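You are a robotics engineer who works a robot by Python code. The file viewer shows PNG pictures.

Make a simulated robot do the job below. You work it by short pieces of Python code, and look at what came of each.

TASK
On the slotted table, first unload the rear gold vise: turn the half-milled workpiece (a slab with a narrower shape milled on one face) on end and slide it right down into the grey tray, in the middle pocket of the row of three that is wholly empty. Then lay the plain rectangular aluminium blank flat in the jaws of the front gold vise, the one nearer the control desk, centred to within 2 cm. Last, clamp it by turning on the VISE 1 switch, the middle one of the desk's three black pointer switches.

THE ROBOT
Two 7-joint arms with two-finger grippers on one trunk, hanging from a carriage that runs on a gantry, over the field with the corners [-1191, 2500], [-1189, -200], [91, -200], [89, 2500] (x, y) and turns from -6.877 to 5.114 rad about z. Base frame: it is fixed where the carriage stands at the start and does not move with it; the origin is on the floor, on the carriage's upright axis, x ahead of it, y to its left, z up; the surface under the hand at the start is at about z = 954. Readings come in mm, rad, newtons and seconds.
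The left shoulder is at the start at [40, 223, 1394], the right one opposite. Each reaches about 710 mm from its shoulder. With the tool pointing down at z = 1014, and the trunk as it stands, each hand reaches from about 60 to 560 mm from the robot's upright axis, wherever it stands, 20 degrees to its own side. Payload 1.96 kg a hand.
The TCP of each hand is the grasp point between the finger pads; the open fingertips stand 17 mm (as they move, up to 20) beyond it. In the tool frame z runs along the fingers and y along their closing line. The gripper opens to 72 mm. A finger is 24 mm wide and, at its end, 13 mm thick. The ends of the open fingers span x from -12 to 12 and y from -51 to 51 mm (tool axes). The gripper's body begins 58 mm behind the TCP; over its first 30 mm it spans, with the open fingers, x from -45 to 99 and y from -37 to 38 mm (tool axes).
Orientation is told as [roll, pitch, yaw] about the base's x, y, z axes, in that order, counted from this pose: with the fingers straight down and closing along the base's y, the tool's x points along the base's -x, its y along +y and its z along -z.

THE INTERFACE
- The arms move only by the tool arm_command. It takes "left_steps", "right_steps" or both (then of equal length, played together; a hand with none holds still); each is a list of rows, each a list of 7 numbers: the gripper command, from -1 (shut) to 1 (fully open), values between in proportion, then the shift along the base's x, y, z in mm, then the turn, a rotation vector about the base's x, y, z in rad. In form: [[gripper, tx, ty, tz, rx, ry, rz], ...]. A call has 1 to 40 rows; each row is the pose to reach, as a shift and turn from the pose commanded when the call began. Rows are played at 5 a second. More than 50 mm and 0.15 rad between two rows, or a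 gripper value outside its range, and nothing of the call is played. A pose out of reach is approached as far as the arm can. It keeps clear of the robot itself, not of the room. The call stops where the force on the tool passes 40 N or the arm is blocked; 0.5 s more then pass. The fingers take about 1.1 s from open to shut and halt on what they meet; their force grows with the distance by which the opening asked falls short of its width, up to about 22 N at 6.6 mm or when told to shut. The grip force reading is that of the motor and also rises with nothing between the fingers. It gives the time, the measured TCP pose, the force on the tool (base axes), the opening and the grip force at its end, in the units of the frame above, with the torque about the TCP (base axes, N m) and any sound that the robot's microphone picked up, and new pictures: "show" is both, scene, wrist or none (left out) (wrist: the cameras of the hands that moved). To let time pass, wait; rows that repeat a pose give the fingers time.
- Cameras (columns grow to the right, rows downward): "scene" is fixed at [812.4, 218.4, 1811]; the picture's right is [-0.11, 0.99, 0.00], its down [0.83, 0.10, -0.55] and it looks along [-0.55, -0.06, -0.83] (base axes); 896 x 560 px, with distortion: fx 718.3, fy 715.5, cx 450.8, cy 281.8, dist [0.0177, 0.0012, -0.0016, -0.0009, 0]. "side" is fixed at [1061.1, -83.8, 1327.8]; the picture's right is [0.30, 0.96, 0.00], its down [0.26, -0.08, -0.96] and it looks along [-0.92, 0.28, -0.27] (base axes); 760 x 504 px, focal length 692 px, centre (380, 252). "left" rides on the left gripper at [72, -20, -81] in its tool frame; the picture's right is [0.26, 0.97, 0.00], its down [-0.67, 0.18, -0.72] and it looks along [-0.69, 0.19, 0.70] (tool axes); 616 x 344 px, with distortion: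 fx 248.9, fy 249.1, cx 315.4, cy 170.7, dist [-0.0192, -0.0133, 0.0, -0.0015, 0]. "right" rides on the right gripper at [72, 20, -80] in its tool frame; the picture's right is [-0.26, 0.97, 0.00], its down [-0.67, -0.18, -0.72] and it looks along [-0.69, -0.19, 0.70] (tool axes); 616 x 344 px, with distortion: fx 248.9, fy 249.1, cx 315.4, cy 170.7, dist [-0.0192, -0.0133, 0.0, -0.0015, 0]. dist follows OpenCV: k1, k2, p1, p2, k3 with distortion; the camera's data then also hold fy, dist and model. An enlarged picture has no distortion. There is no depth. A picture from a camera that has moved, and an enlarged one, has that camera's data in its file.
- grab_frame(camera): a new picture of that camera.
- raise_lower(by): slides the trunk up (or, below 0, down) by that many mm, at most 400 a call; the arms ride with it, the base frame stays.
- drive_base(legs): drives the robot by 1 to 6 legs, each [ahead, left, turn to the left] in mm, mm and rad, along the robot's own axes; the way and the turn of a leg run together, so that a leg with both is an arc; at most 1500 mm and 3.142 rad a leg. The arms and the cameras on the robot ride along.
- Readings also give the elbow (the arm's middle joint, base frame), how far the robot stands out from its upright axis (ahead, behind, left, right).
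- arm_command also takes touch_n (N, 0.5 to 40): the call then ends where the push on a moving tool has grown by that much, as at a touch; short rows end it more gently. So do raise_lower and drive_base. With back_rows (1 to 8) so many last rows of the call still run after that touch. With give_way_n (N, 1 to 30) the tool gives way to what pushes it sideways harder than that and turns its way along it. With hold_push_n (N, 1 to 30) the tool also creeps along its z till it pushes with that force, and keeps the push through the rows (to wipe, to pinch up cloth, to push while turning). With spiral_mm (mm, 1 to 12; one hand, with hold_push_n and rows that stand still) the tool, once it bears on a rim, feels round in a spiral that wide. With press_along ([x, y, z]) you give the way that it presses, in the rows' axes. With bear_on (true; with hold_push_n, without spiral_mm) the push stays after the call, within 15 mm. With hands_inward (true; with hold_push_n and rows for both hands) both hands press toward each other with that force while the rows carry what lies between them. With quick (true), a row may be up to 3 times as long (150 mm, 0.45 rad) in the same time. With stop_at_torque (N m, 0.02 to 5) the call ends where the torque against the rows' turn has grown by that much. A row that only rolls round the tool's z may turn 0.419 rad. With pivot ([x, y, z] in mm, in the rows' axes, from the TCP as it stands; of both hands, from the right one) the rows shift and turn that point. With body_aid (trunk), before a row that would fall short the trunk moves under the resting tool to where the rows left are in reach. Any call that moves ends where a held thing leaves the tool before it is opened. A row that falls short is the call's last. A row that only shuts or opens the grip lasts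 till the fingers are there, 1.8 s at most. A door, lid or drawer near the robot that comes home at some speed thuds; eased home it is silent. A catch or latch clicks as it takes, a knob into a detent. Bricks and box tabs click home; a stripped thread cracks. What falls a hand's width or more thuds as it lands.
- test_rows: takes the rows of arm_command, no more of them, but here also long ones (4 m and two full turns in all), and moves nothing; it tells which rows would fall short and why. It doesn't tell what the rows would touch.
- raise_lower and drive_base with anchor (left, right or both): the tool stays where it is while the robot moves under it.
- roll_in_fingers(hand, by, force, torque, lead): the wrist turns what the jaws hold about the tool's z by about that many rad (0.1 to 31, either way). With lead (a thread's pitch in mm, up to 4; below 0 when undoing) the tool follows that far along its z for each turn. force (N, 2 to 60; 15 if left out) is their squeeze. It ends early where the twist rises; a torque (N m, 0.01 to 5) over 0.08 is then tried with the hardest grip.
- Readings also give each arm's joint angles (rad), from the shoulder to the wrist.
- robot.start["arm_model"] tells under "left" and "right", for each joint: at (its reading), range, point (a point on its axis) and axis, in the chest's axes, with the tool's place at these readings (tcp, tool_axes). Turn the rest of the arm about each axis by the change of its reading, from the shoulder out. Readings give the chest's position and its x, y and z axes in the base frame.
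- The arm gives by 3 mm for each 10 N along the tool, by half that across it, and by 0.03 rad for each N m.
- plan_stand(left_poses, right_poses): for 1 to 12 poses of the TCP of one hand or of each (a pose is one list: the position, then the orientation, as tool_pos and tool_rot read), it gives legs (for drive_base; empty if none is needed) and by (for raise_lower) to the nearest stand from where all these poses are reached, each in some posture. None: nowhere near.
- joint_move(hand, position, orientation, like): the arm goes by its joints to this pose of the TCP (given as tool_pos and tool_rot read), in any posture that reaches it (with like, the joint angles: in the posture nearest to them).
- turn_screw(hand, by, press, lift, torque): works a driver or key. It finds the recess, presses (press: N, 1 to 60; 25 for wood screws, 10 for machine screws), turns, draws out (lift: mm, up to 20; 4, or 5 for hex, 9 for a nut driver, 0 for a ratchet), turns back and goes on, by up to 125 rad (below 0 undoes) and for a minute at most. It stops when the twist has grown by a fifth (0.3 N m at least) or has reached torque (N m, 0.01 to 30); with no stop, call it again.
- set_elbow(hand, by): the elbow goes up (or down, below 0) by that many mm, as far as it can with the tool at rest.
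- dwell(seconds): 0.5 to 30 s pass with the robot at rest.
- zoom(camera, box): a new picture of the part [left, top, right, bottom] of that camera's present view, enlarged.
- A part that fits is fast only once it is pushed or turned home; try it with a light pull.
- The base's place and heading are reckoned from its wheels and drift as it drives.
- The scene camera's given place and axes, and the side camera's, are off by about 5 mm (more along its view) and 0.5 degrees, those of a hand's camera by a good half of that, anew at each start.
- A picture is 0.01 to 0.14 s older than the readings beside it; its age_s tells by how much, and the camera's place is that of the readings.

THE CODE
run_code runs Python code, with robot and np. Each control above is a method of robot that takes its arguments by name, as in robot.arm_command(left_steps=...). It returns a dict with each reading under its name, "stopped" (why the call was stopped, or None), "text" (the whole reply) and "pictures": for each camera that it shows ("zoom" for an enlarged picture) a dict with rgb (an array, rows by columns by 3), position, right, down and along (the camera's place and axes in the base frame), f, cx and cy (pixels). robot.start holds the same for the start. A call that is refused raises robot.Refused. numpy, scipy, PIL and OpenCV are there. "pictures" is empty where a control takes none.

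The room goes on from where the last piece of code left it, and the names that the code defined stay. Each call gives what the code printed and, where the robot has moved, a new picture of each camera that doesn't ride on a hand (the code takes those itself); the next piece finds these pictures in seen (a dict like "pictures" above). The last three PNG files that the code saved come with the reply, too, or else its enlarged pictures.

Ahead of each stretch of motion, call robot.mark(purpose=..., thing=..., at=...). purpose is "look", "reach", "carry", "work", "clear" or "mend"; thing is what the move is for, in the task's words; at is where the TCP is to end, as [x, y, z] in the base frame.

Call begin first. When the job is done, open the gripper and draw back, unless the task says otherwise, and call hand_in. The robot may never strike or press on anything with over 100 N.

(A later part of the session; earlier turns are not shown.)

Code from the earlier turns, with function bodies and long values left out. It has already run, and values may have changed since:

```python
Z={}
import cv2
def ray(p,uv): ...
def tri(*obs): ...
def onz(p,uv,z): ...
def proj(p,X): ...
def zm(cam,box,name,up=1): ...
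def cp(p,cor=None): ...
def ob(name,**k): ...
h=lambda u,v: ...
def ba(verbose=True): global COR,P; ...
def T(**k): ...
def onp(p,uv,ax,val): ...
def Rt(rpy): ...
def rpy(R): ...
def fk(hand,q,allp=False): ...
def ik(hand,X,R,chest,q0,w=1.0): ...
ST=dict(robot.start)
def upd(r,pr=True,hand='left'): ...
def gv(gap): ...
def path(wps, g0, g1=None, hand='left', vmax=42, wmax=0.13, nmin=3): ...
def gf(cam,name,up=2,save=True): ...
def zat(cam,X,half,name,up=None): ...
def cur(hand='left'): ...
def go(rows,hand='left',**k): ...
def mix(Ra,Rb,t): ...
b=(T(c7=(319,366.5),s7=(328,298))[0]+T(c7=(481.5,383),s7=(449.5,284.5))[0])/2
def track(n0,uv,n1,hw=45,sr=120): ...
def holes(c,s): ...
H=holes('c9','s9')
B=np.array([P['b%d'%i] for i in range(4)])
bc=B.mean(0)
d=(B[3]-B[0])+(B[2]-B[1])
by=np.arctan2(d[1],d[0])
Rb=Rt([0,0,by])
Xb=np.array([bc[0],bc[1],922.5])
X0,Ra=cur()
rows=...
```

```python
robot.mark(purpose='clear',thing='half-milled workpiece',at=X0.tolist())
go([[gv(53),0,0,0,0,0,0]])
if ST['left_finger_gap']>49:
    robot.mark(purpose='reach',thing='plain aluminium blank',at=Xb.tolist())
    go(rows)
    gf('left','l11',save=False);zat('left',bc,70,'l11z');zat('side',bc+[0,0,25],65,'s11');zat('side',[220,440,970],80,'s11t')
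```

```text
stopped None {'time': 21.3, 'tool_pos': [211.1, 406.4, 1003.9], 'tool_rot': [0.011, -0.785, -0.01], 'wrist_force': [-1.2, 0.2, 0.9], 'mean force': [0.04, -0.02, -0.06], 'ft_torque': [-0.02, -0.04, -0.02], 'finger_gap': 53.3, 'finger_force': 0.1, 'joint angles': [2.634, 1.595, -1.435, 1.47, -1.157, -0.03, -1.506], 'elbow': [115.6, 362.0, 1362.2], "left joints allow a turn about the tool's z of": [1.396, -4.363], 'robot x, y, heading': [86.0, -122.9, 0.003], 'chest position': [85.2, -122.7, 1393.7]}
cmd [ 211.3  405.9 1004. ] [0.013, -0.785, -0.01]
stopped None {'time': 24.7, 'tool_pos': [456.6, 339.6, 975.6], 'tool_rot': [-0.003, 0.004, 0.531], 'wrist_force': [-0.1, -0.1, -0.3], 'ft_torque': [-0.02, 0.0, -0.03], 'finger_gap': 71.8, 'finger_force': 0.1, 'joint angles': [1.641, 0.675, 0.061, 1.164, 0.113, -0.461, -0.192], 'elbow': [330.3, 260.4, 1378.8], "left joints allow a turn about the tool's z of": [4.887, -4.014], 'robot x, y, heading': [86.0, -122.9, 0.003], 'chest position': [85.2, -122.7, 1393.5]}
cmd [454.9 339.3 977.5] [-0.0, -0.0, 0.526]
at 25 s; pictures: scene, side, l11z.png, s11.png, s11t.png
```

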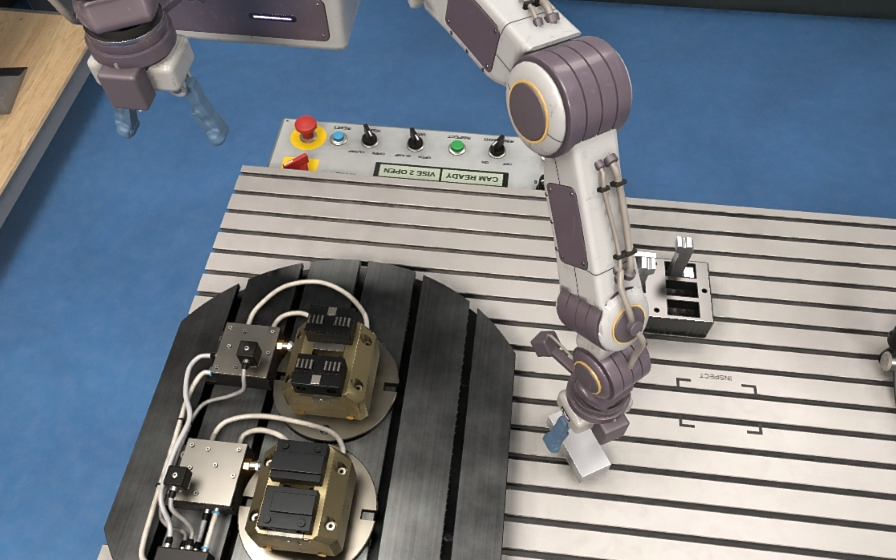

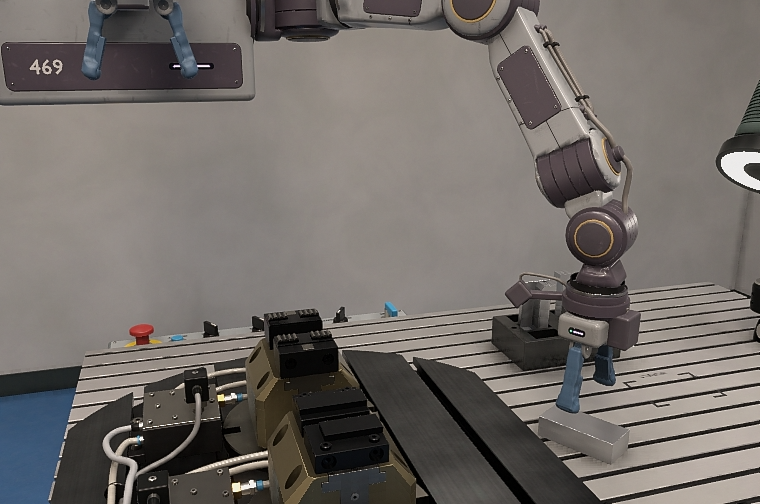

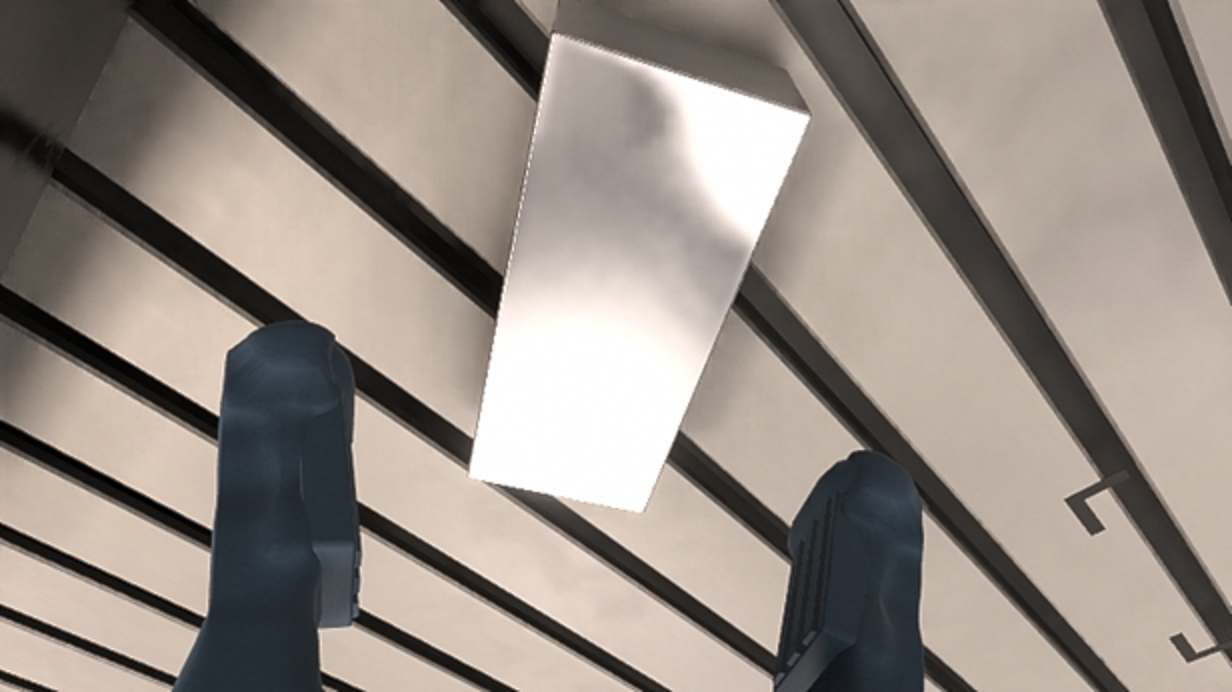

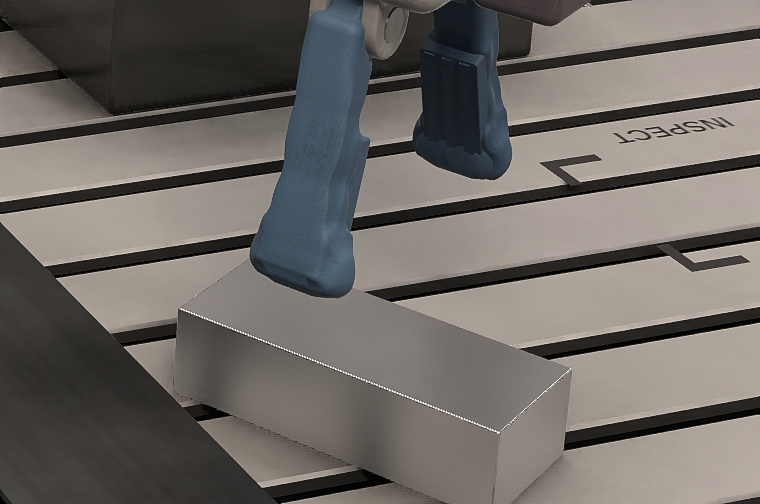

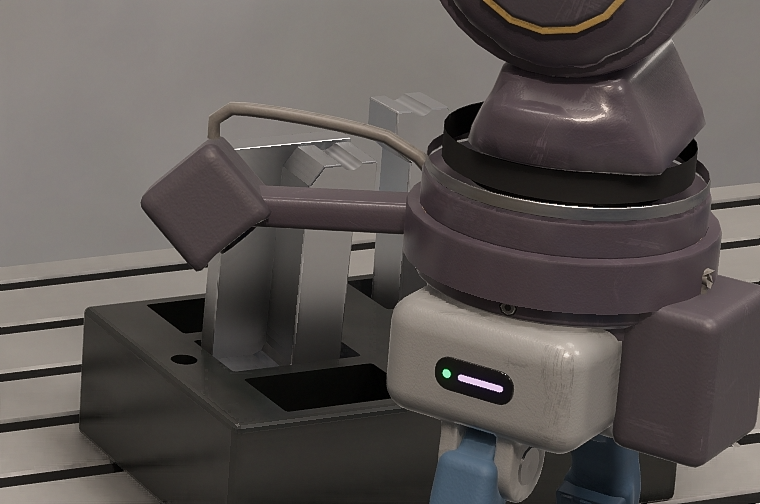

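```python
uvs=[h(553,33),h(810,115),h(644,513),h(470,476)]
Q=np.array([onp('l11z',uv,2,921.5) for uv in uvs]);print(Q,Q.mean(0),[np.linalg.norm(Q[i]-Q[(i+1)%4]) for i in range(4)])
print('pad',T(l11z=h(824,634),s11=(421,50)),T(l11z=h(840,490),s11=(423,135)))
Xc,Rc=cur();print(Xc+Rc@[6.5,28.9,-18.4],Xc+Rc@[6,37.5,10])
# teeth of vise 1
for z in (1069,1070,1071):
    print(z,'far tooth inner top',onp('f',(394,131),2,z),onp('i',(305,95),2,z),onp('r',h(551,285),2,z),'near',onp('f',(359,280),2,z),onp('i',(353,194),2,z),onp('r',h(607,498),2,z))
zat('scene',[428,22,1066],45,'v1c');zat('side',[428,22,1066],30,'v1s')
```

```text
[[427.5 298.  921.5]
 [406.6 333.9 921.5]
 [484.3 379.5 921.5]
 [504.8 343.2 921.5]] [455.8 338.6 921.5] [np.float64(41.48604380624785), np.float64(90.10204290106341), np.float64(41.66081212328118), np.float64(89.4886154640658)]
pad (array([437.1, 359.1, 993.4]), [0.4, 0.4]) (array([431.8, 365.6, 965.1]), [0.0, 0.0])
[434.8 361.  995.9] [430.9 368.7 967.5]
1069 far tooth inner top [ 402.3   14.3 1069. ] [ 397.7   13.8 1069. ] [ 403.5   13.5 1069. ] near [ 451.7   14.7 1069. ] [ 451.6   14.1 1069. ] [ 451.3   13.7 1069. ]
1070 far tooth inner top [ 402.8   14.6 1070. ] [ 400.2   13.5 1070. ] [ 402.8   13.6 1070. ] near [ 452.1   14.9 1070. ] [ 453.9   13.7 1070. ] [ 450.5   13.8 1070. ]
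1071 far tooth inner top [ 403.4   14.8 1071. ] [ 402.8   13.1 1071. ] [ 402.2   13.7 1071. ] near [ 452.6   15.2 1071. ] [ 456.3   13.3 1071. ] [ 449.7   13.9 1071. ]
at 25 s; pictures: v1c.png, v1s.png
```

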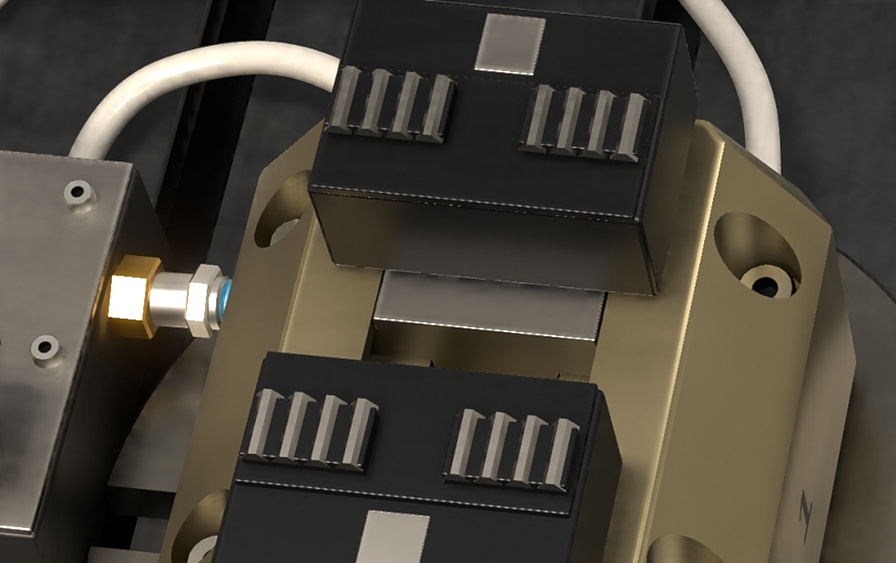

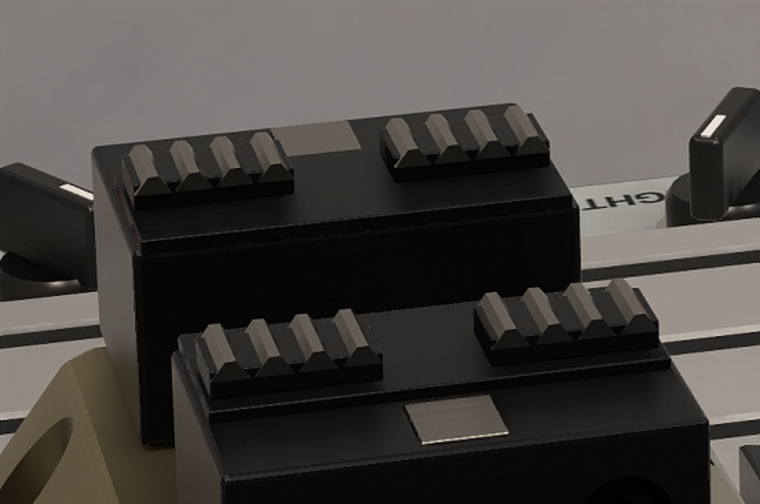

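```python
print(T(v1c=(428,135),v1s=(273,159)),T(v1c=(365,399),v1s=(344,309)),T(v1c=(311,186),v1s=(141,240)),T(v1c=(237,480),v1s=(211,412)))
Xb=np.array([453.8,341.0,927.0])
robot.mark(purpose='reach',thing='plain aluminium blank',at=Xb.tolist())
rows=path([(Xb,Rb)],1,gv(58),vmax=22);rows.append([-1]+rows[-1][1:])
go(rows)
zat('left',bc,60,'l12');zm('side',[520,390,650,475],'s12')
```

```text
(array([ 403.8,   13.5, 1069.7]), [0.3, 0.3]) (array([ 451.6,   13.7, 1069.1]), [0.1, 0.1]) (array([ 412.7,   -4.4, 1064.7]), [0.0, 0.0]) (array([ 465.6,   -4.2, 1064.6]), [0.1, 0.1])
stopped None {'time': 27.2, 'tool_pos': [452.6, 341.7, 925.5], 'tool_rot': [-0.005, 0.004, 0.531], 'wrist_force': [-0.3, -0.4, 0.3], 'ft_torque': [0.12, -0.03, 0.0], 'finger_gap': 41.9, 'finger_force': 21.8, 'joint angles': [1.37, 0.642, 0.159, 0.913, 0.038, -0.503, -0.147], 'elbow': [324.2, 252.9, 1323.9], "left joints allow a turn about the tool's z of": [6.283, -4.712], 'robot x, y, heading': [86.0, -122.8, 0.003], 'chest position': [85.1, -122.6, 1393.5]}
cmd [453.8 341.  927. ] [0.0, 0.0, 0.526]
at 27 s; pictures: scene, side, l12.png, s12.png
```

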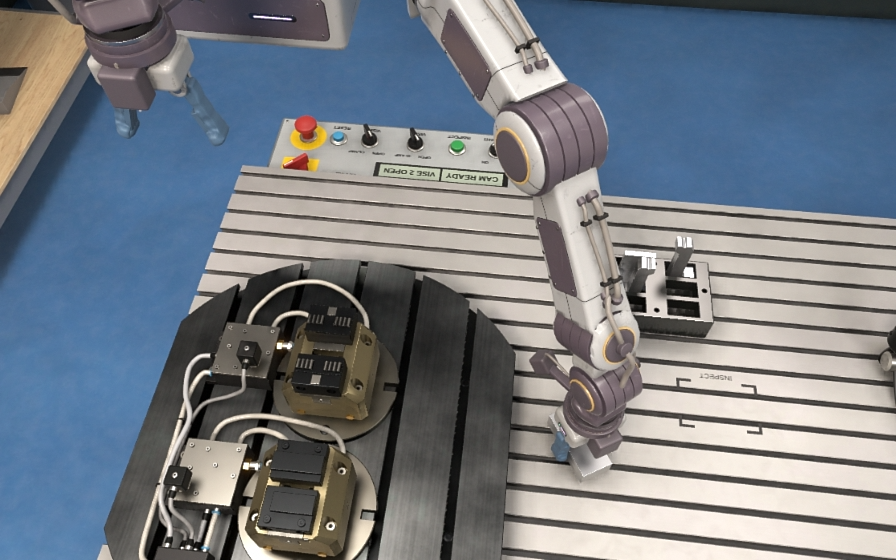

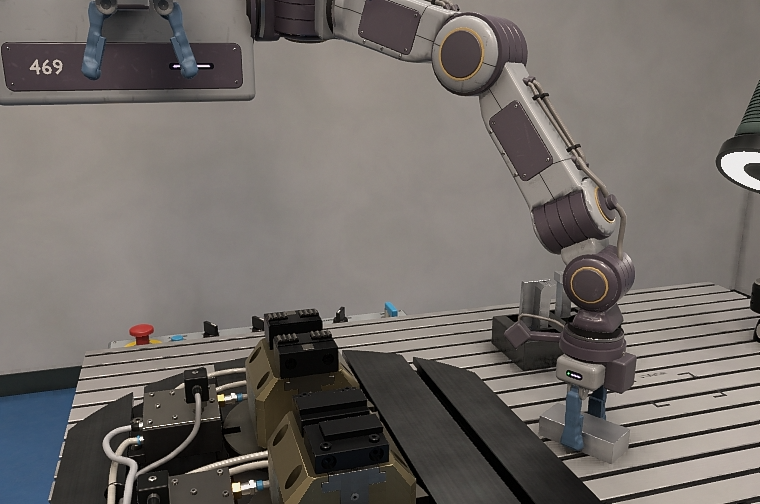

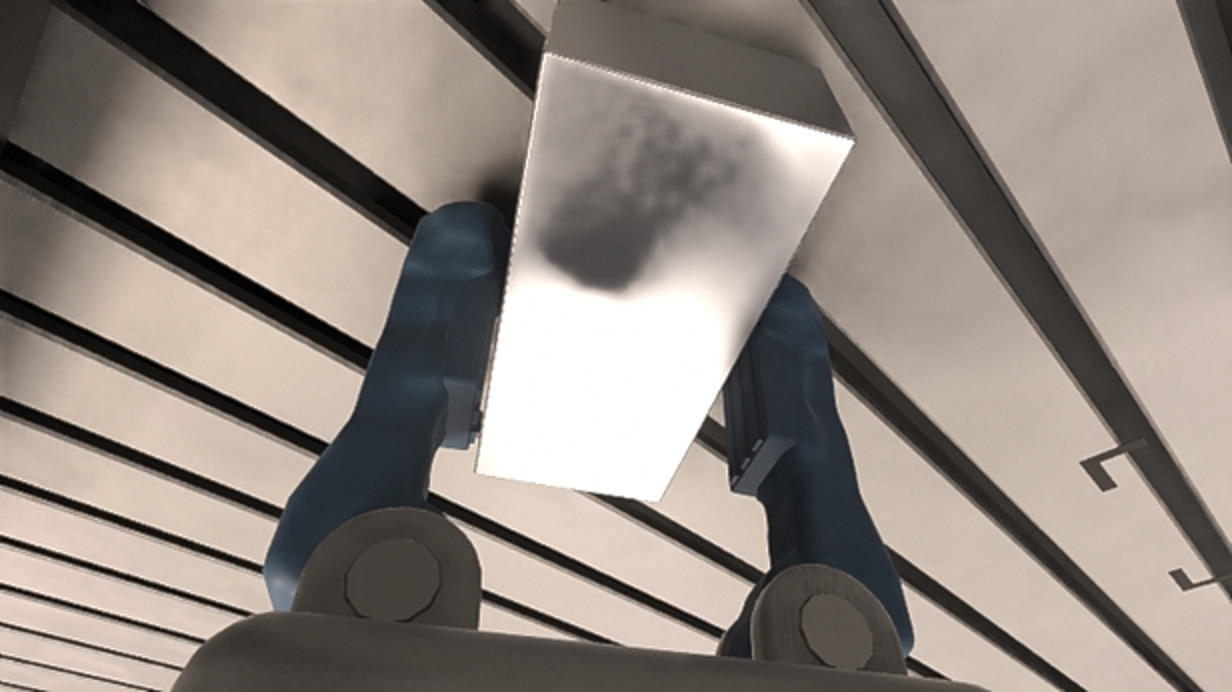

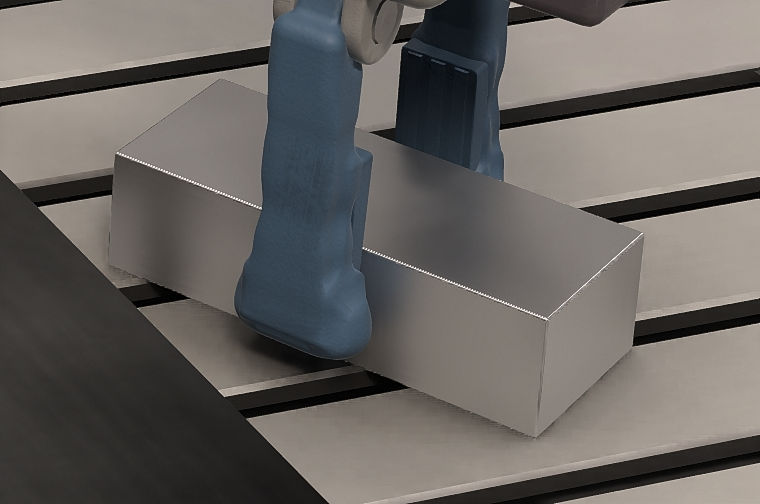

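```python
Rv=Rt([0,0,np.pi/2+0.003]);Xv=np.array([427.5,23,1109.])
X0,Ra=cur()
rows=path([(X0+[0,-1,35],Ra),([450,290,1055],mix(Ra,Rv,.25)),([438,160,1130],mix(Ra,Rv,.7)),([428,45,1130],Rv),(Xv,Rv)],-1,vmax=36)
t=robot.test_rows(left_steps=rows)['text'];print(len(rows),t)
if t.startswith('every row'):
    robot.mark(purpose='carry',thing='plain aluminium blank into the jaws of the front gold vise',at=[427.5,23,1094.5])
    go(rows)
    zat('scene',[428,22,1080],55,'c13');zat('side',[428,22,1085],42,'s13');zat('left',[428,15,1090],60,'l13')
```

```text
15 every row is in reach
stopped None {'time': 30.8, 'tool_pos': [426.7, 24.7, 1108.1], 'tool_rot': [-0.004, -0.001, 1.576], 'wrist_force': [-0.3, -0.4, -1.9], 'ft_torque': [-0.04, 0.0, 0.01], 'finger_gap': 41.9, 'finger_force': 21.5, 'joint angles': [2.093, 0.258, 0.625, 2.002, 0.67, -0.175, 1.578], 'elbow': [360.0, 150.5, 1501.8], "left joints allow a turn about the tool's z of": [4.887, -1.571], 'robot x, y, heading': [86.0, -122.9, 0.003], 'chest position': [84.4, -123.3, 1395.0]}
cmd [ 427.5   23.  1109. ] [0.0, 0.0, 1.574]
at 31 s; pictures: scene, side, c13.png, s13.png, l13.png
```

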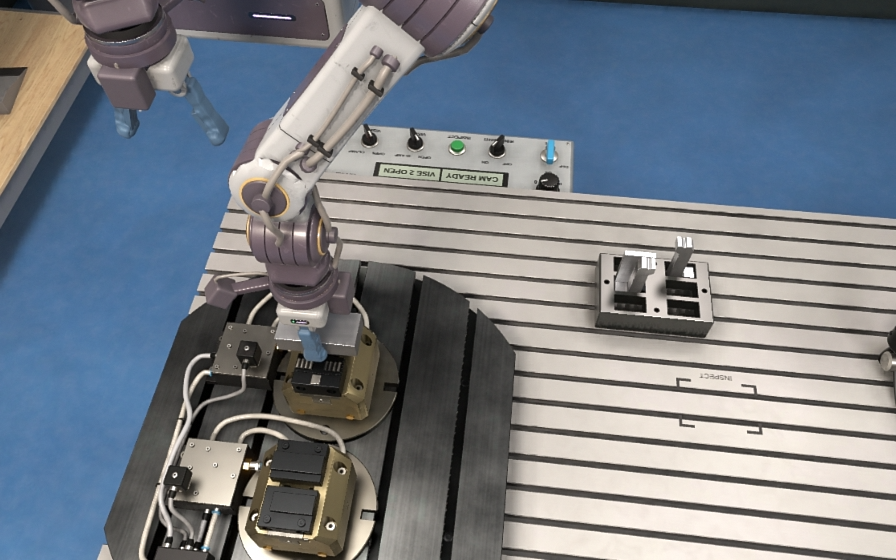

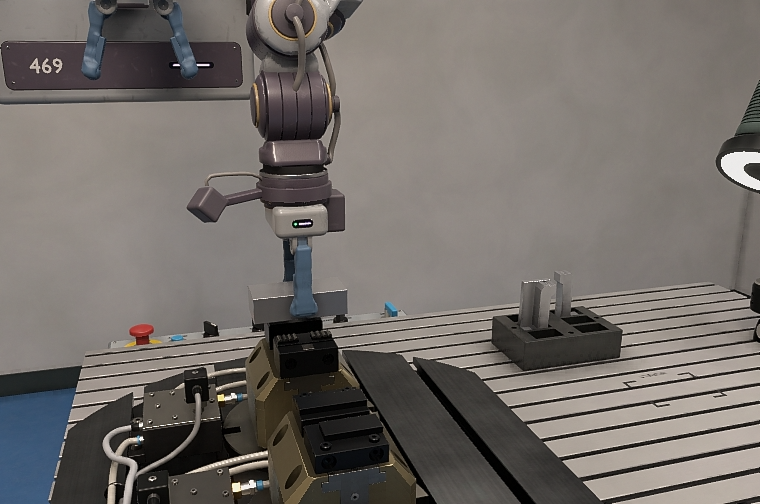

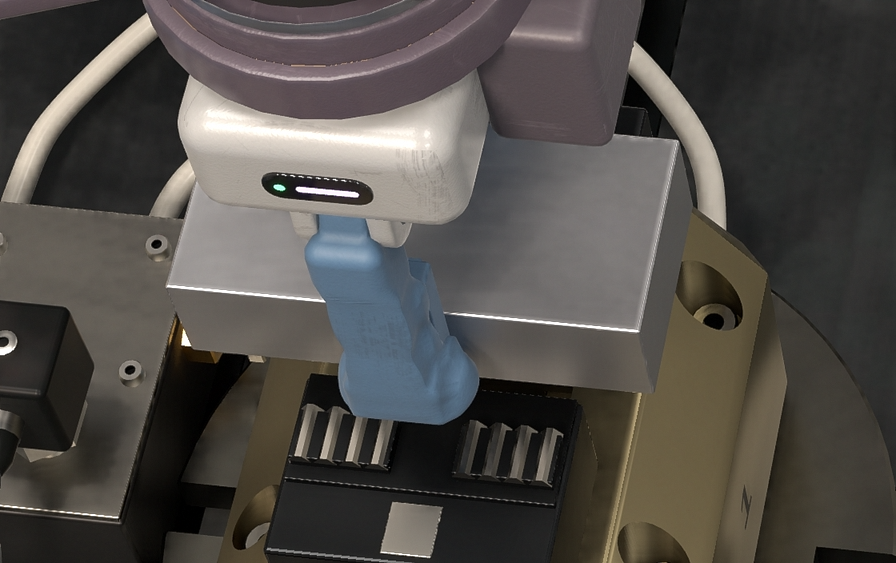

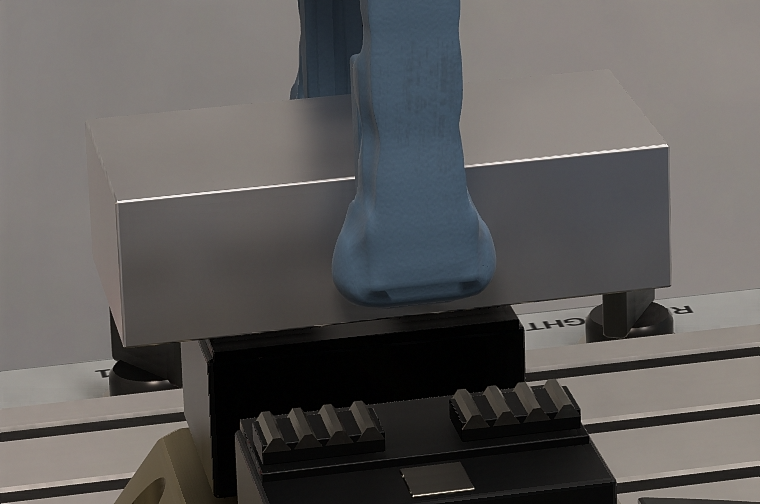

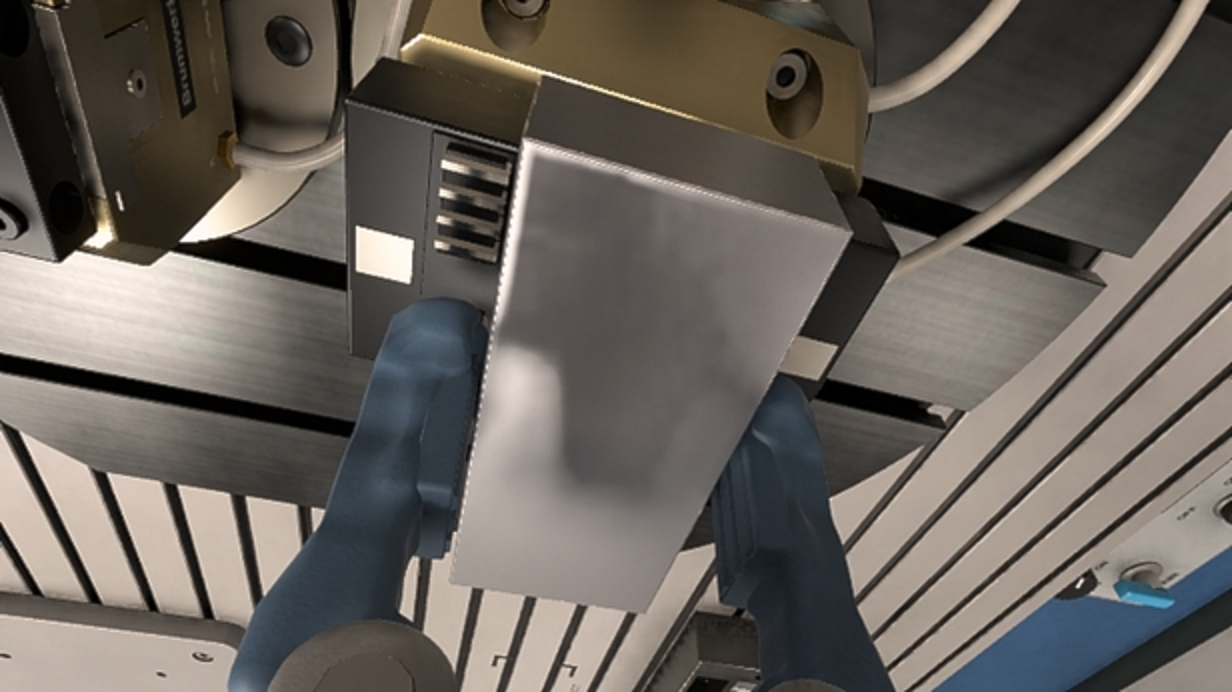

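```python
for a_,b_ in [((167,286),(117,202)),((640,331),(668,145)),((678,140),(607,69)),((193,348),(126,346)),((653,392),(671,286))]: print(T(c13=a_,s13=b_))
print(T(c13=(412,529),s13=(437,478)),P['sq1'],P['sq0'])
print('tip',onp('s13',(420,303),0,455))
```

```text
(array([ 448.4,  -23. , 1106.2]), [0.2, 0.2])
(array([ 448.2,   66.9, 1106.5]), [0.0, 0.0])
(array([ 406.7,   66.5, 1106.7]), [0.0, 0.0])
(array([ 448.7,  -22.9, 1081.9]), [0.3, 0.3])
(array([ 448.3,   66.8, 1082. ]), [0.2, 0.2])
(array([ 473.2,   22.2, 1063.7]), [0.1, 0.1]) [ 473.3   22.1 1063.6] [ 381.9   22.  1063.6]
tip [ 455.    23.7 1086.2]
at 31 s; pictures: none, as the robot has not moved
```

```python
r=go([[-1,0,0,-z,0,0,0] for z in (3,7,11,13.5,15,16.3,17.5,18.7,20,21.3)],touch_n=4)
zat('scene',[428,22,1080],55,'c14');zat('side',[428,22,1085],42,'s14');zat('left',[428,15,1080],60,'l14')
```

```text
stopped stopped in row 8 (left hand): the force on the tool changed by as much as was asked; the commanded pose now lies on the row's line, as far along as the tool got {'time': 32.8, 'tool_pos': [427.7, 23.6, 1092.5], 'tool_rot': [-0.004, -0.002, 1.575], 'wrist_force': [-0.8, -0.9, -3.0], 'ft_torque': [-0.01, -0.01, 0.01], 'finger_gap': 41.9, 'finger_force': 21.7, 'joint angles': [2.04, 0.241, 0.611, 1.97, 0.653, -0.143, 1.569], 'elbow': [365.0, 149.5, 1489.1], "left joints allow a turn about the tool's z of": [4.887, -1.571], 'robot x, y, heading': [86.0, -122.9, 0.003], 'chest position': [84.4, -123.3, 1394.9]}
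cmd [ 427.7   23.6 1092.5] [-0.004, -0.002, 1.575]
at 33 s; pictures: scene, side, c14.png, s14.png, l14.png
```

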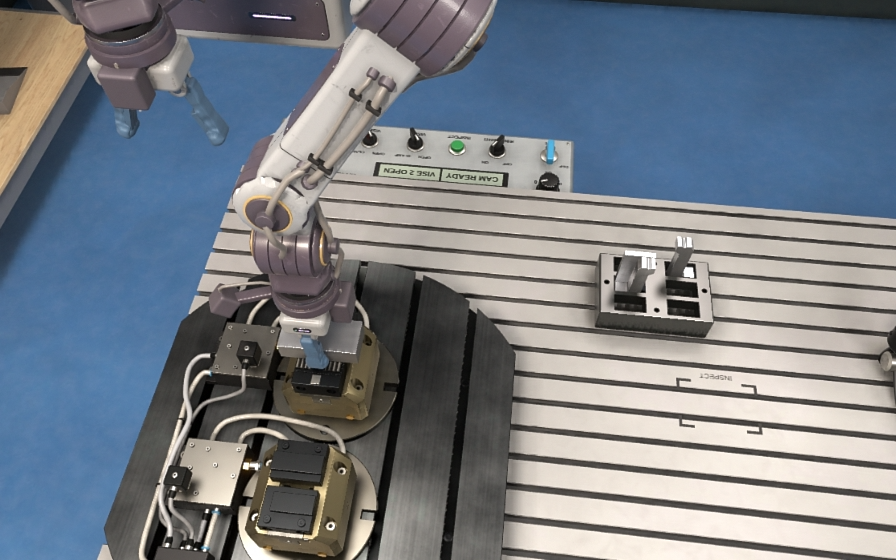

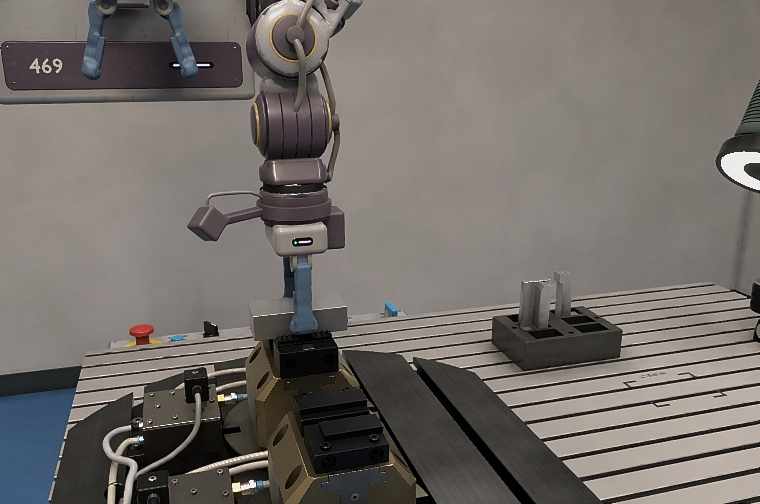

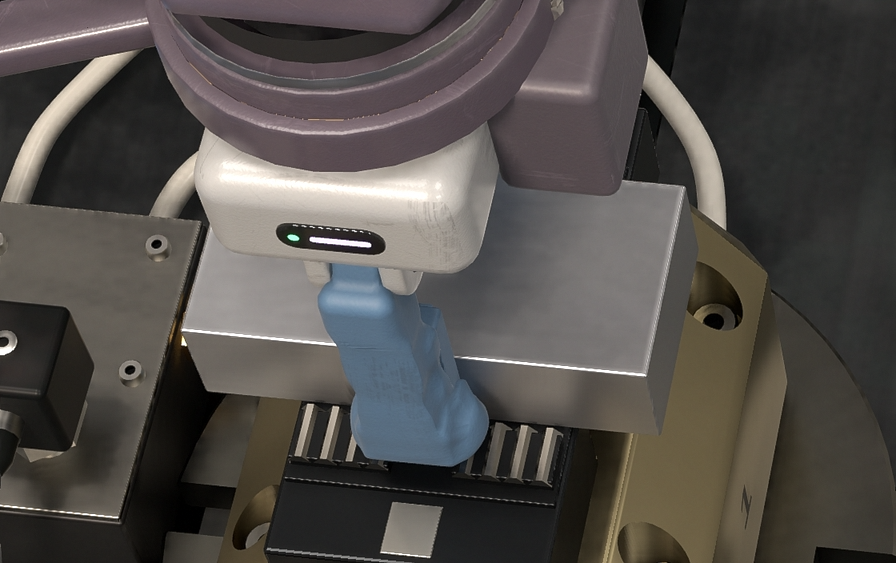

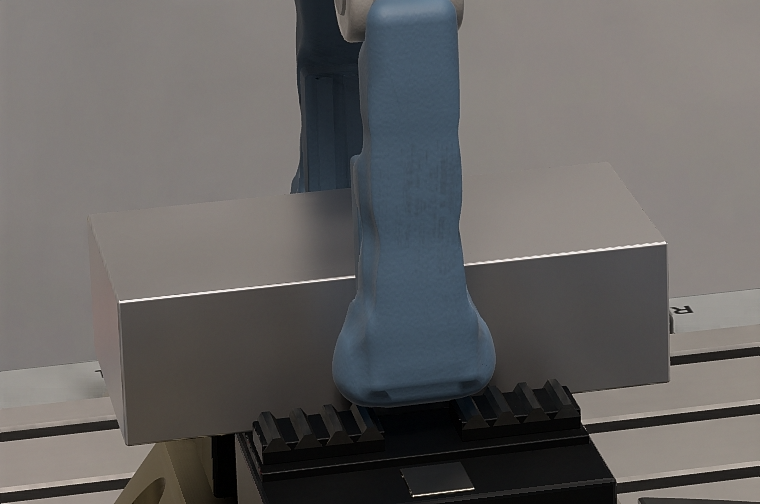

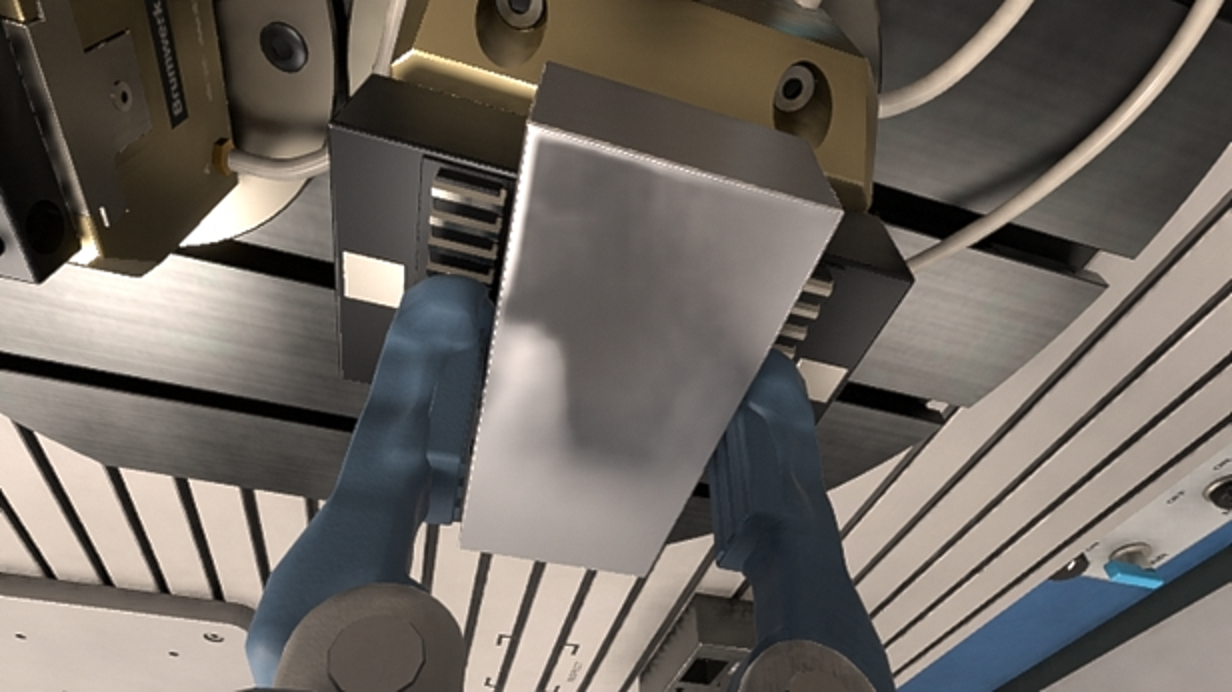

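```python
ps=[T(c14=a_,s14=b_)[0] for a_,b_ in [((182,330),(119,302)),((646,375),(667,243)),((684,185),(606,162)),((207,391),(128,445)),((660,435),(669,382))]];print(np.array(ps))
if ps[3][2]<1066.8 and ps[4][2]<1066.8:
    robot.mark(purpose='clear',thing='plain aluminium blank',at=[427.7,23.6,1160])
    go([[gv(56),0,0,0,0,0,0]])
    X0,Ra=cur()
    rows=path([(X0+[0,0,32],Ra),(X0+[-15,5,68],Rt([0,0,np.radians(30)]))],gv(56),vmax=20,wmax=0.14)
    k=[i for i,r_ in enumerate(rows) if r_[3]>38][0]
    for i,r_ in enumerate(rows[k:]): r_[0]=max(gv(30),gv(56)-0.14*(i+1))
    go(rows)
    zat('scene',[428,22,1080],55,'c15');zat('side',[428,22,1085],42,'s15')
print('sw2 mark',T(u=(399,185),s=(166,260)),T(u=(416,225),s=(194,274)))
print('sw1 mark',T(u=(780,216),s=(536,221)),T(o=(455,200),v1s=(67,185)))
print('sw2 ends',T(u=(367,130),s=(115,242)),T(u=(419,231),s=(196,278)))
print('table edge',onp('e',(450,342),2,897))
```

```text
[[ 448.9  -23.5 1089.5]
 [ 448.7   66.2 1089.7]
 [ 406.9   65.9 1089.7]
 [ 449.3  -23.4 1065.2]
 [ 448.9   66.2 1065.1]]
stopped None {'time': 33.5, 'tool_pos': [427.7, 23.6, 1092.5], 'tool_rot': [-0.004, -0.002, 1.575], 'wrist_force': [0.1, 0.0, -0.6], 'mean force': [-0.1, -0.02, -0.95], 'ft_torque': [-0.01, -0.01, -0.02], 'finger_gap': 56.1, 'finger_force': 0.0, 'joint angles': [2.04, 0.241, 0.611, 1.97, 0.653, -0.143, 1.569], 'elbow': [365.0, 149.5, 1489.1], "left joints allow a turn about the tool's z of": [4.887, -1.571], 'robot x, y, heading': [86.0, -122.9, 0.003], 'chest position': [84.5, -123.3, 1395.0]}
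cmd [ 427.7   23.6 1092.5] [-0.004, -0.002, 1.575]
stopped None {'time': 36.3, 'tool_pos': [411.6, 29.3, 1160.5], 'tool_rot': [0.004, 0.007, 0.525], 'wrist_force': [1.1, -0.2, 0.4], 'ft_torque': [0.01, 0.0, 0.01], 'finger_gap': 30.8, 'finger_force': 0.0, 'joint angles': [2.342, 0.237, 0.553, 2.142, 0.569, -0.298, 0.606], 'elbow': [324.7, 145.9, 1555.9], "left joints allow a turn about the tool's z of": [3.84, -2.443], 'robot x, y, heading': [86.0, -122.9, 0.003], 'chest position': [84.5, -123.3, 1395.0]}
cmd [ 412.7   28.6 1160.5] [0.0, 0.0, 0.524]
sw2 mark (array([-114.7,  -39.7,  867.3]), [0.4, 0.4]) (array([-102.7,  -34. ,  867.7]), [0.2, 0.2])
sw1 mark (array([-114.6,   45.7,  867.1]), [0.3, 0.3]) (array([-114.5,   45.7,  867.3]), [0.5, 0.5])
sw2 ends (array([-131.8,  -50.2,  866.4]), [0.3, 0.3]) (array([-101.9,  -33.4,  866.8]), [0.0, 0.0])
table edge [ 11.1  81.5 897. ]
at 36 s; pictures: scene, side, c15.png, s15.png
```

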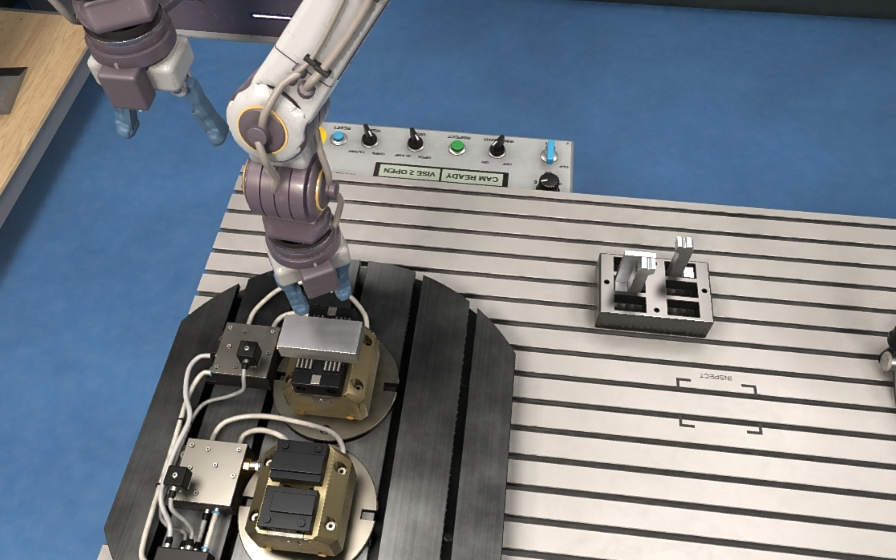

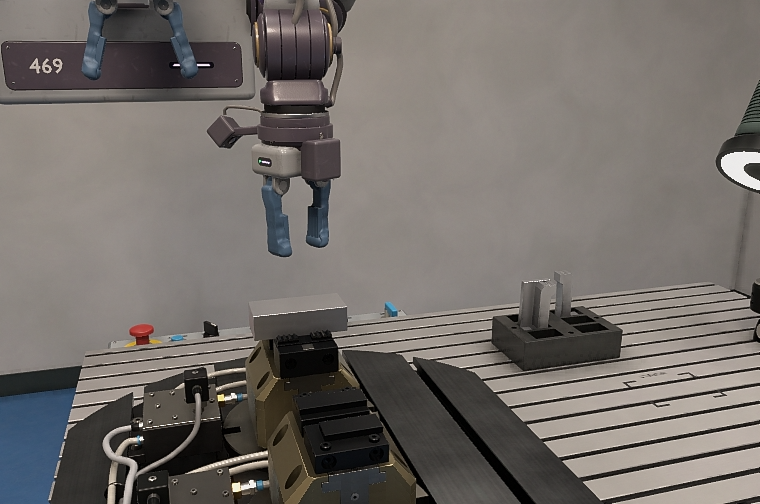

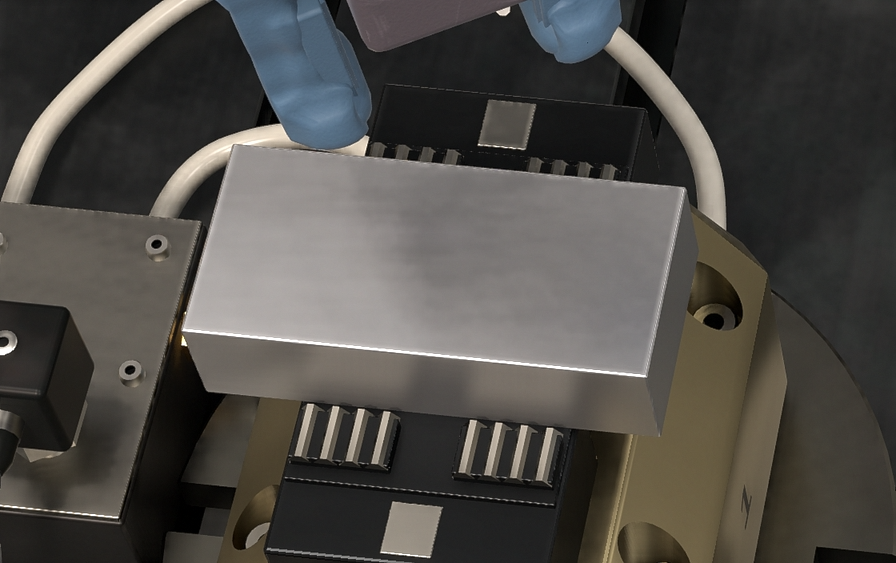

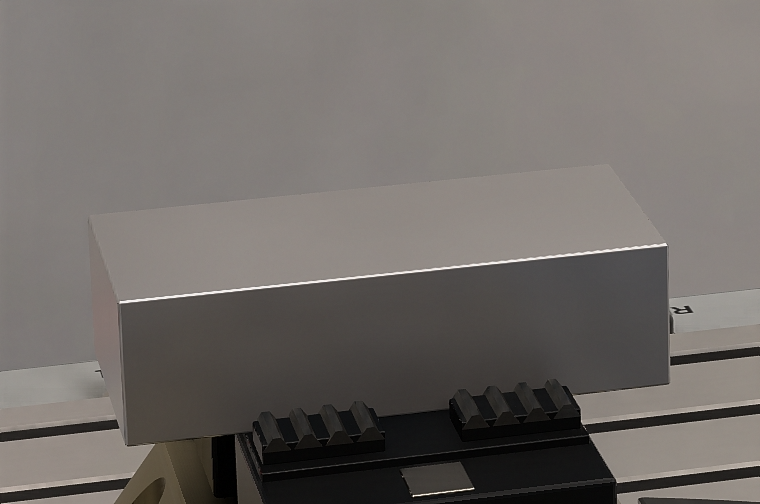

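```python
robot.mark(purpose='reach',thing='VISE 1 switch',at=[-117,44,871])
r=upd(robot.drive_base(legs=[[-529,16,0]]))
if r['stopped'] is None:
    r=upd(robot.raise_lower(by=-235))
    gf('left','l16');zat('left',[-117,44,860],45,'l16z');zat('scene',[-117,44,885],55,'c16')
```

```text
stopped None {'time': 39.5, 'tool_pos': [-125.5, 45.5, 1160.7], 'tool_rot': [0.004, 0.007, 0.527], 'wrist_force': [-0.6, 0.0, 0.2], 'ft_torque': [-0.01, 0.01, 0.0], 'finger_gap': 30.8, 'finger_force': 0.1, 'joint angles': [2.344, 0.236, 0.553, 2.14, 0.569, -0.3, 0.607], 'elbow': [-212.4, 162.5, 1557.1], 'robot x, y, heading': [-454.4, -105.9, 0.001], 'chest position': [-452.7, -107.5, 1395.2]}
stopped None {'time': 43.1, 'tool_pos': [-127.0, 46.0, 926.5], 'tool_rot': [0.004, 0.007, 0.527], 'wrist_force': [0.8, 0.3, 0.2], 'ft_torque': [0.04, -0.02, 0.0], 'finger_gap': 30.8, 'finger_force': 0.1, 'joint angles': [2.344, 0.239, 0.555, 2.14, 0.571, -0.302, 0.606], 'elbow': [-211.4, 162.6, 1318.9], 'robot x, y, heading': [-454.8, -105.9, 0.001], 'chest position': [-452.6, -109.1, 1159.1]}
at 43 s; pictures: scene, side, l16.png, l16z.png, c16.png
```

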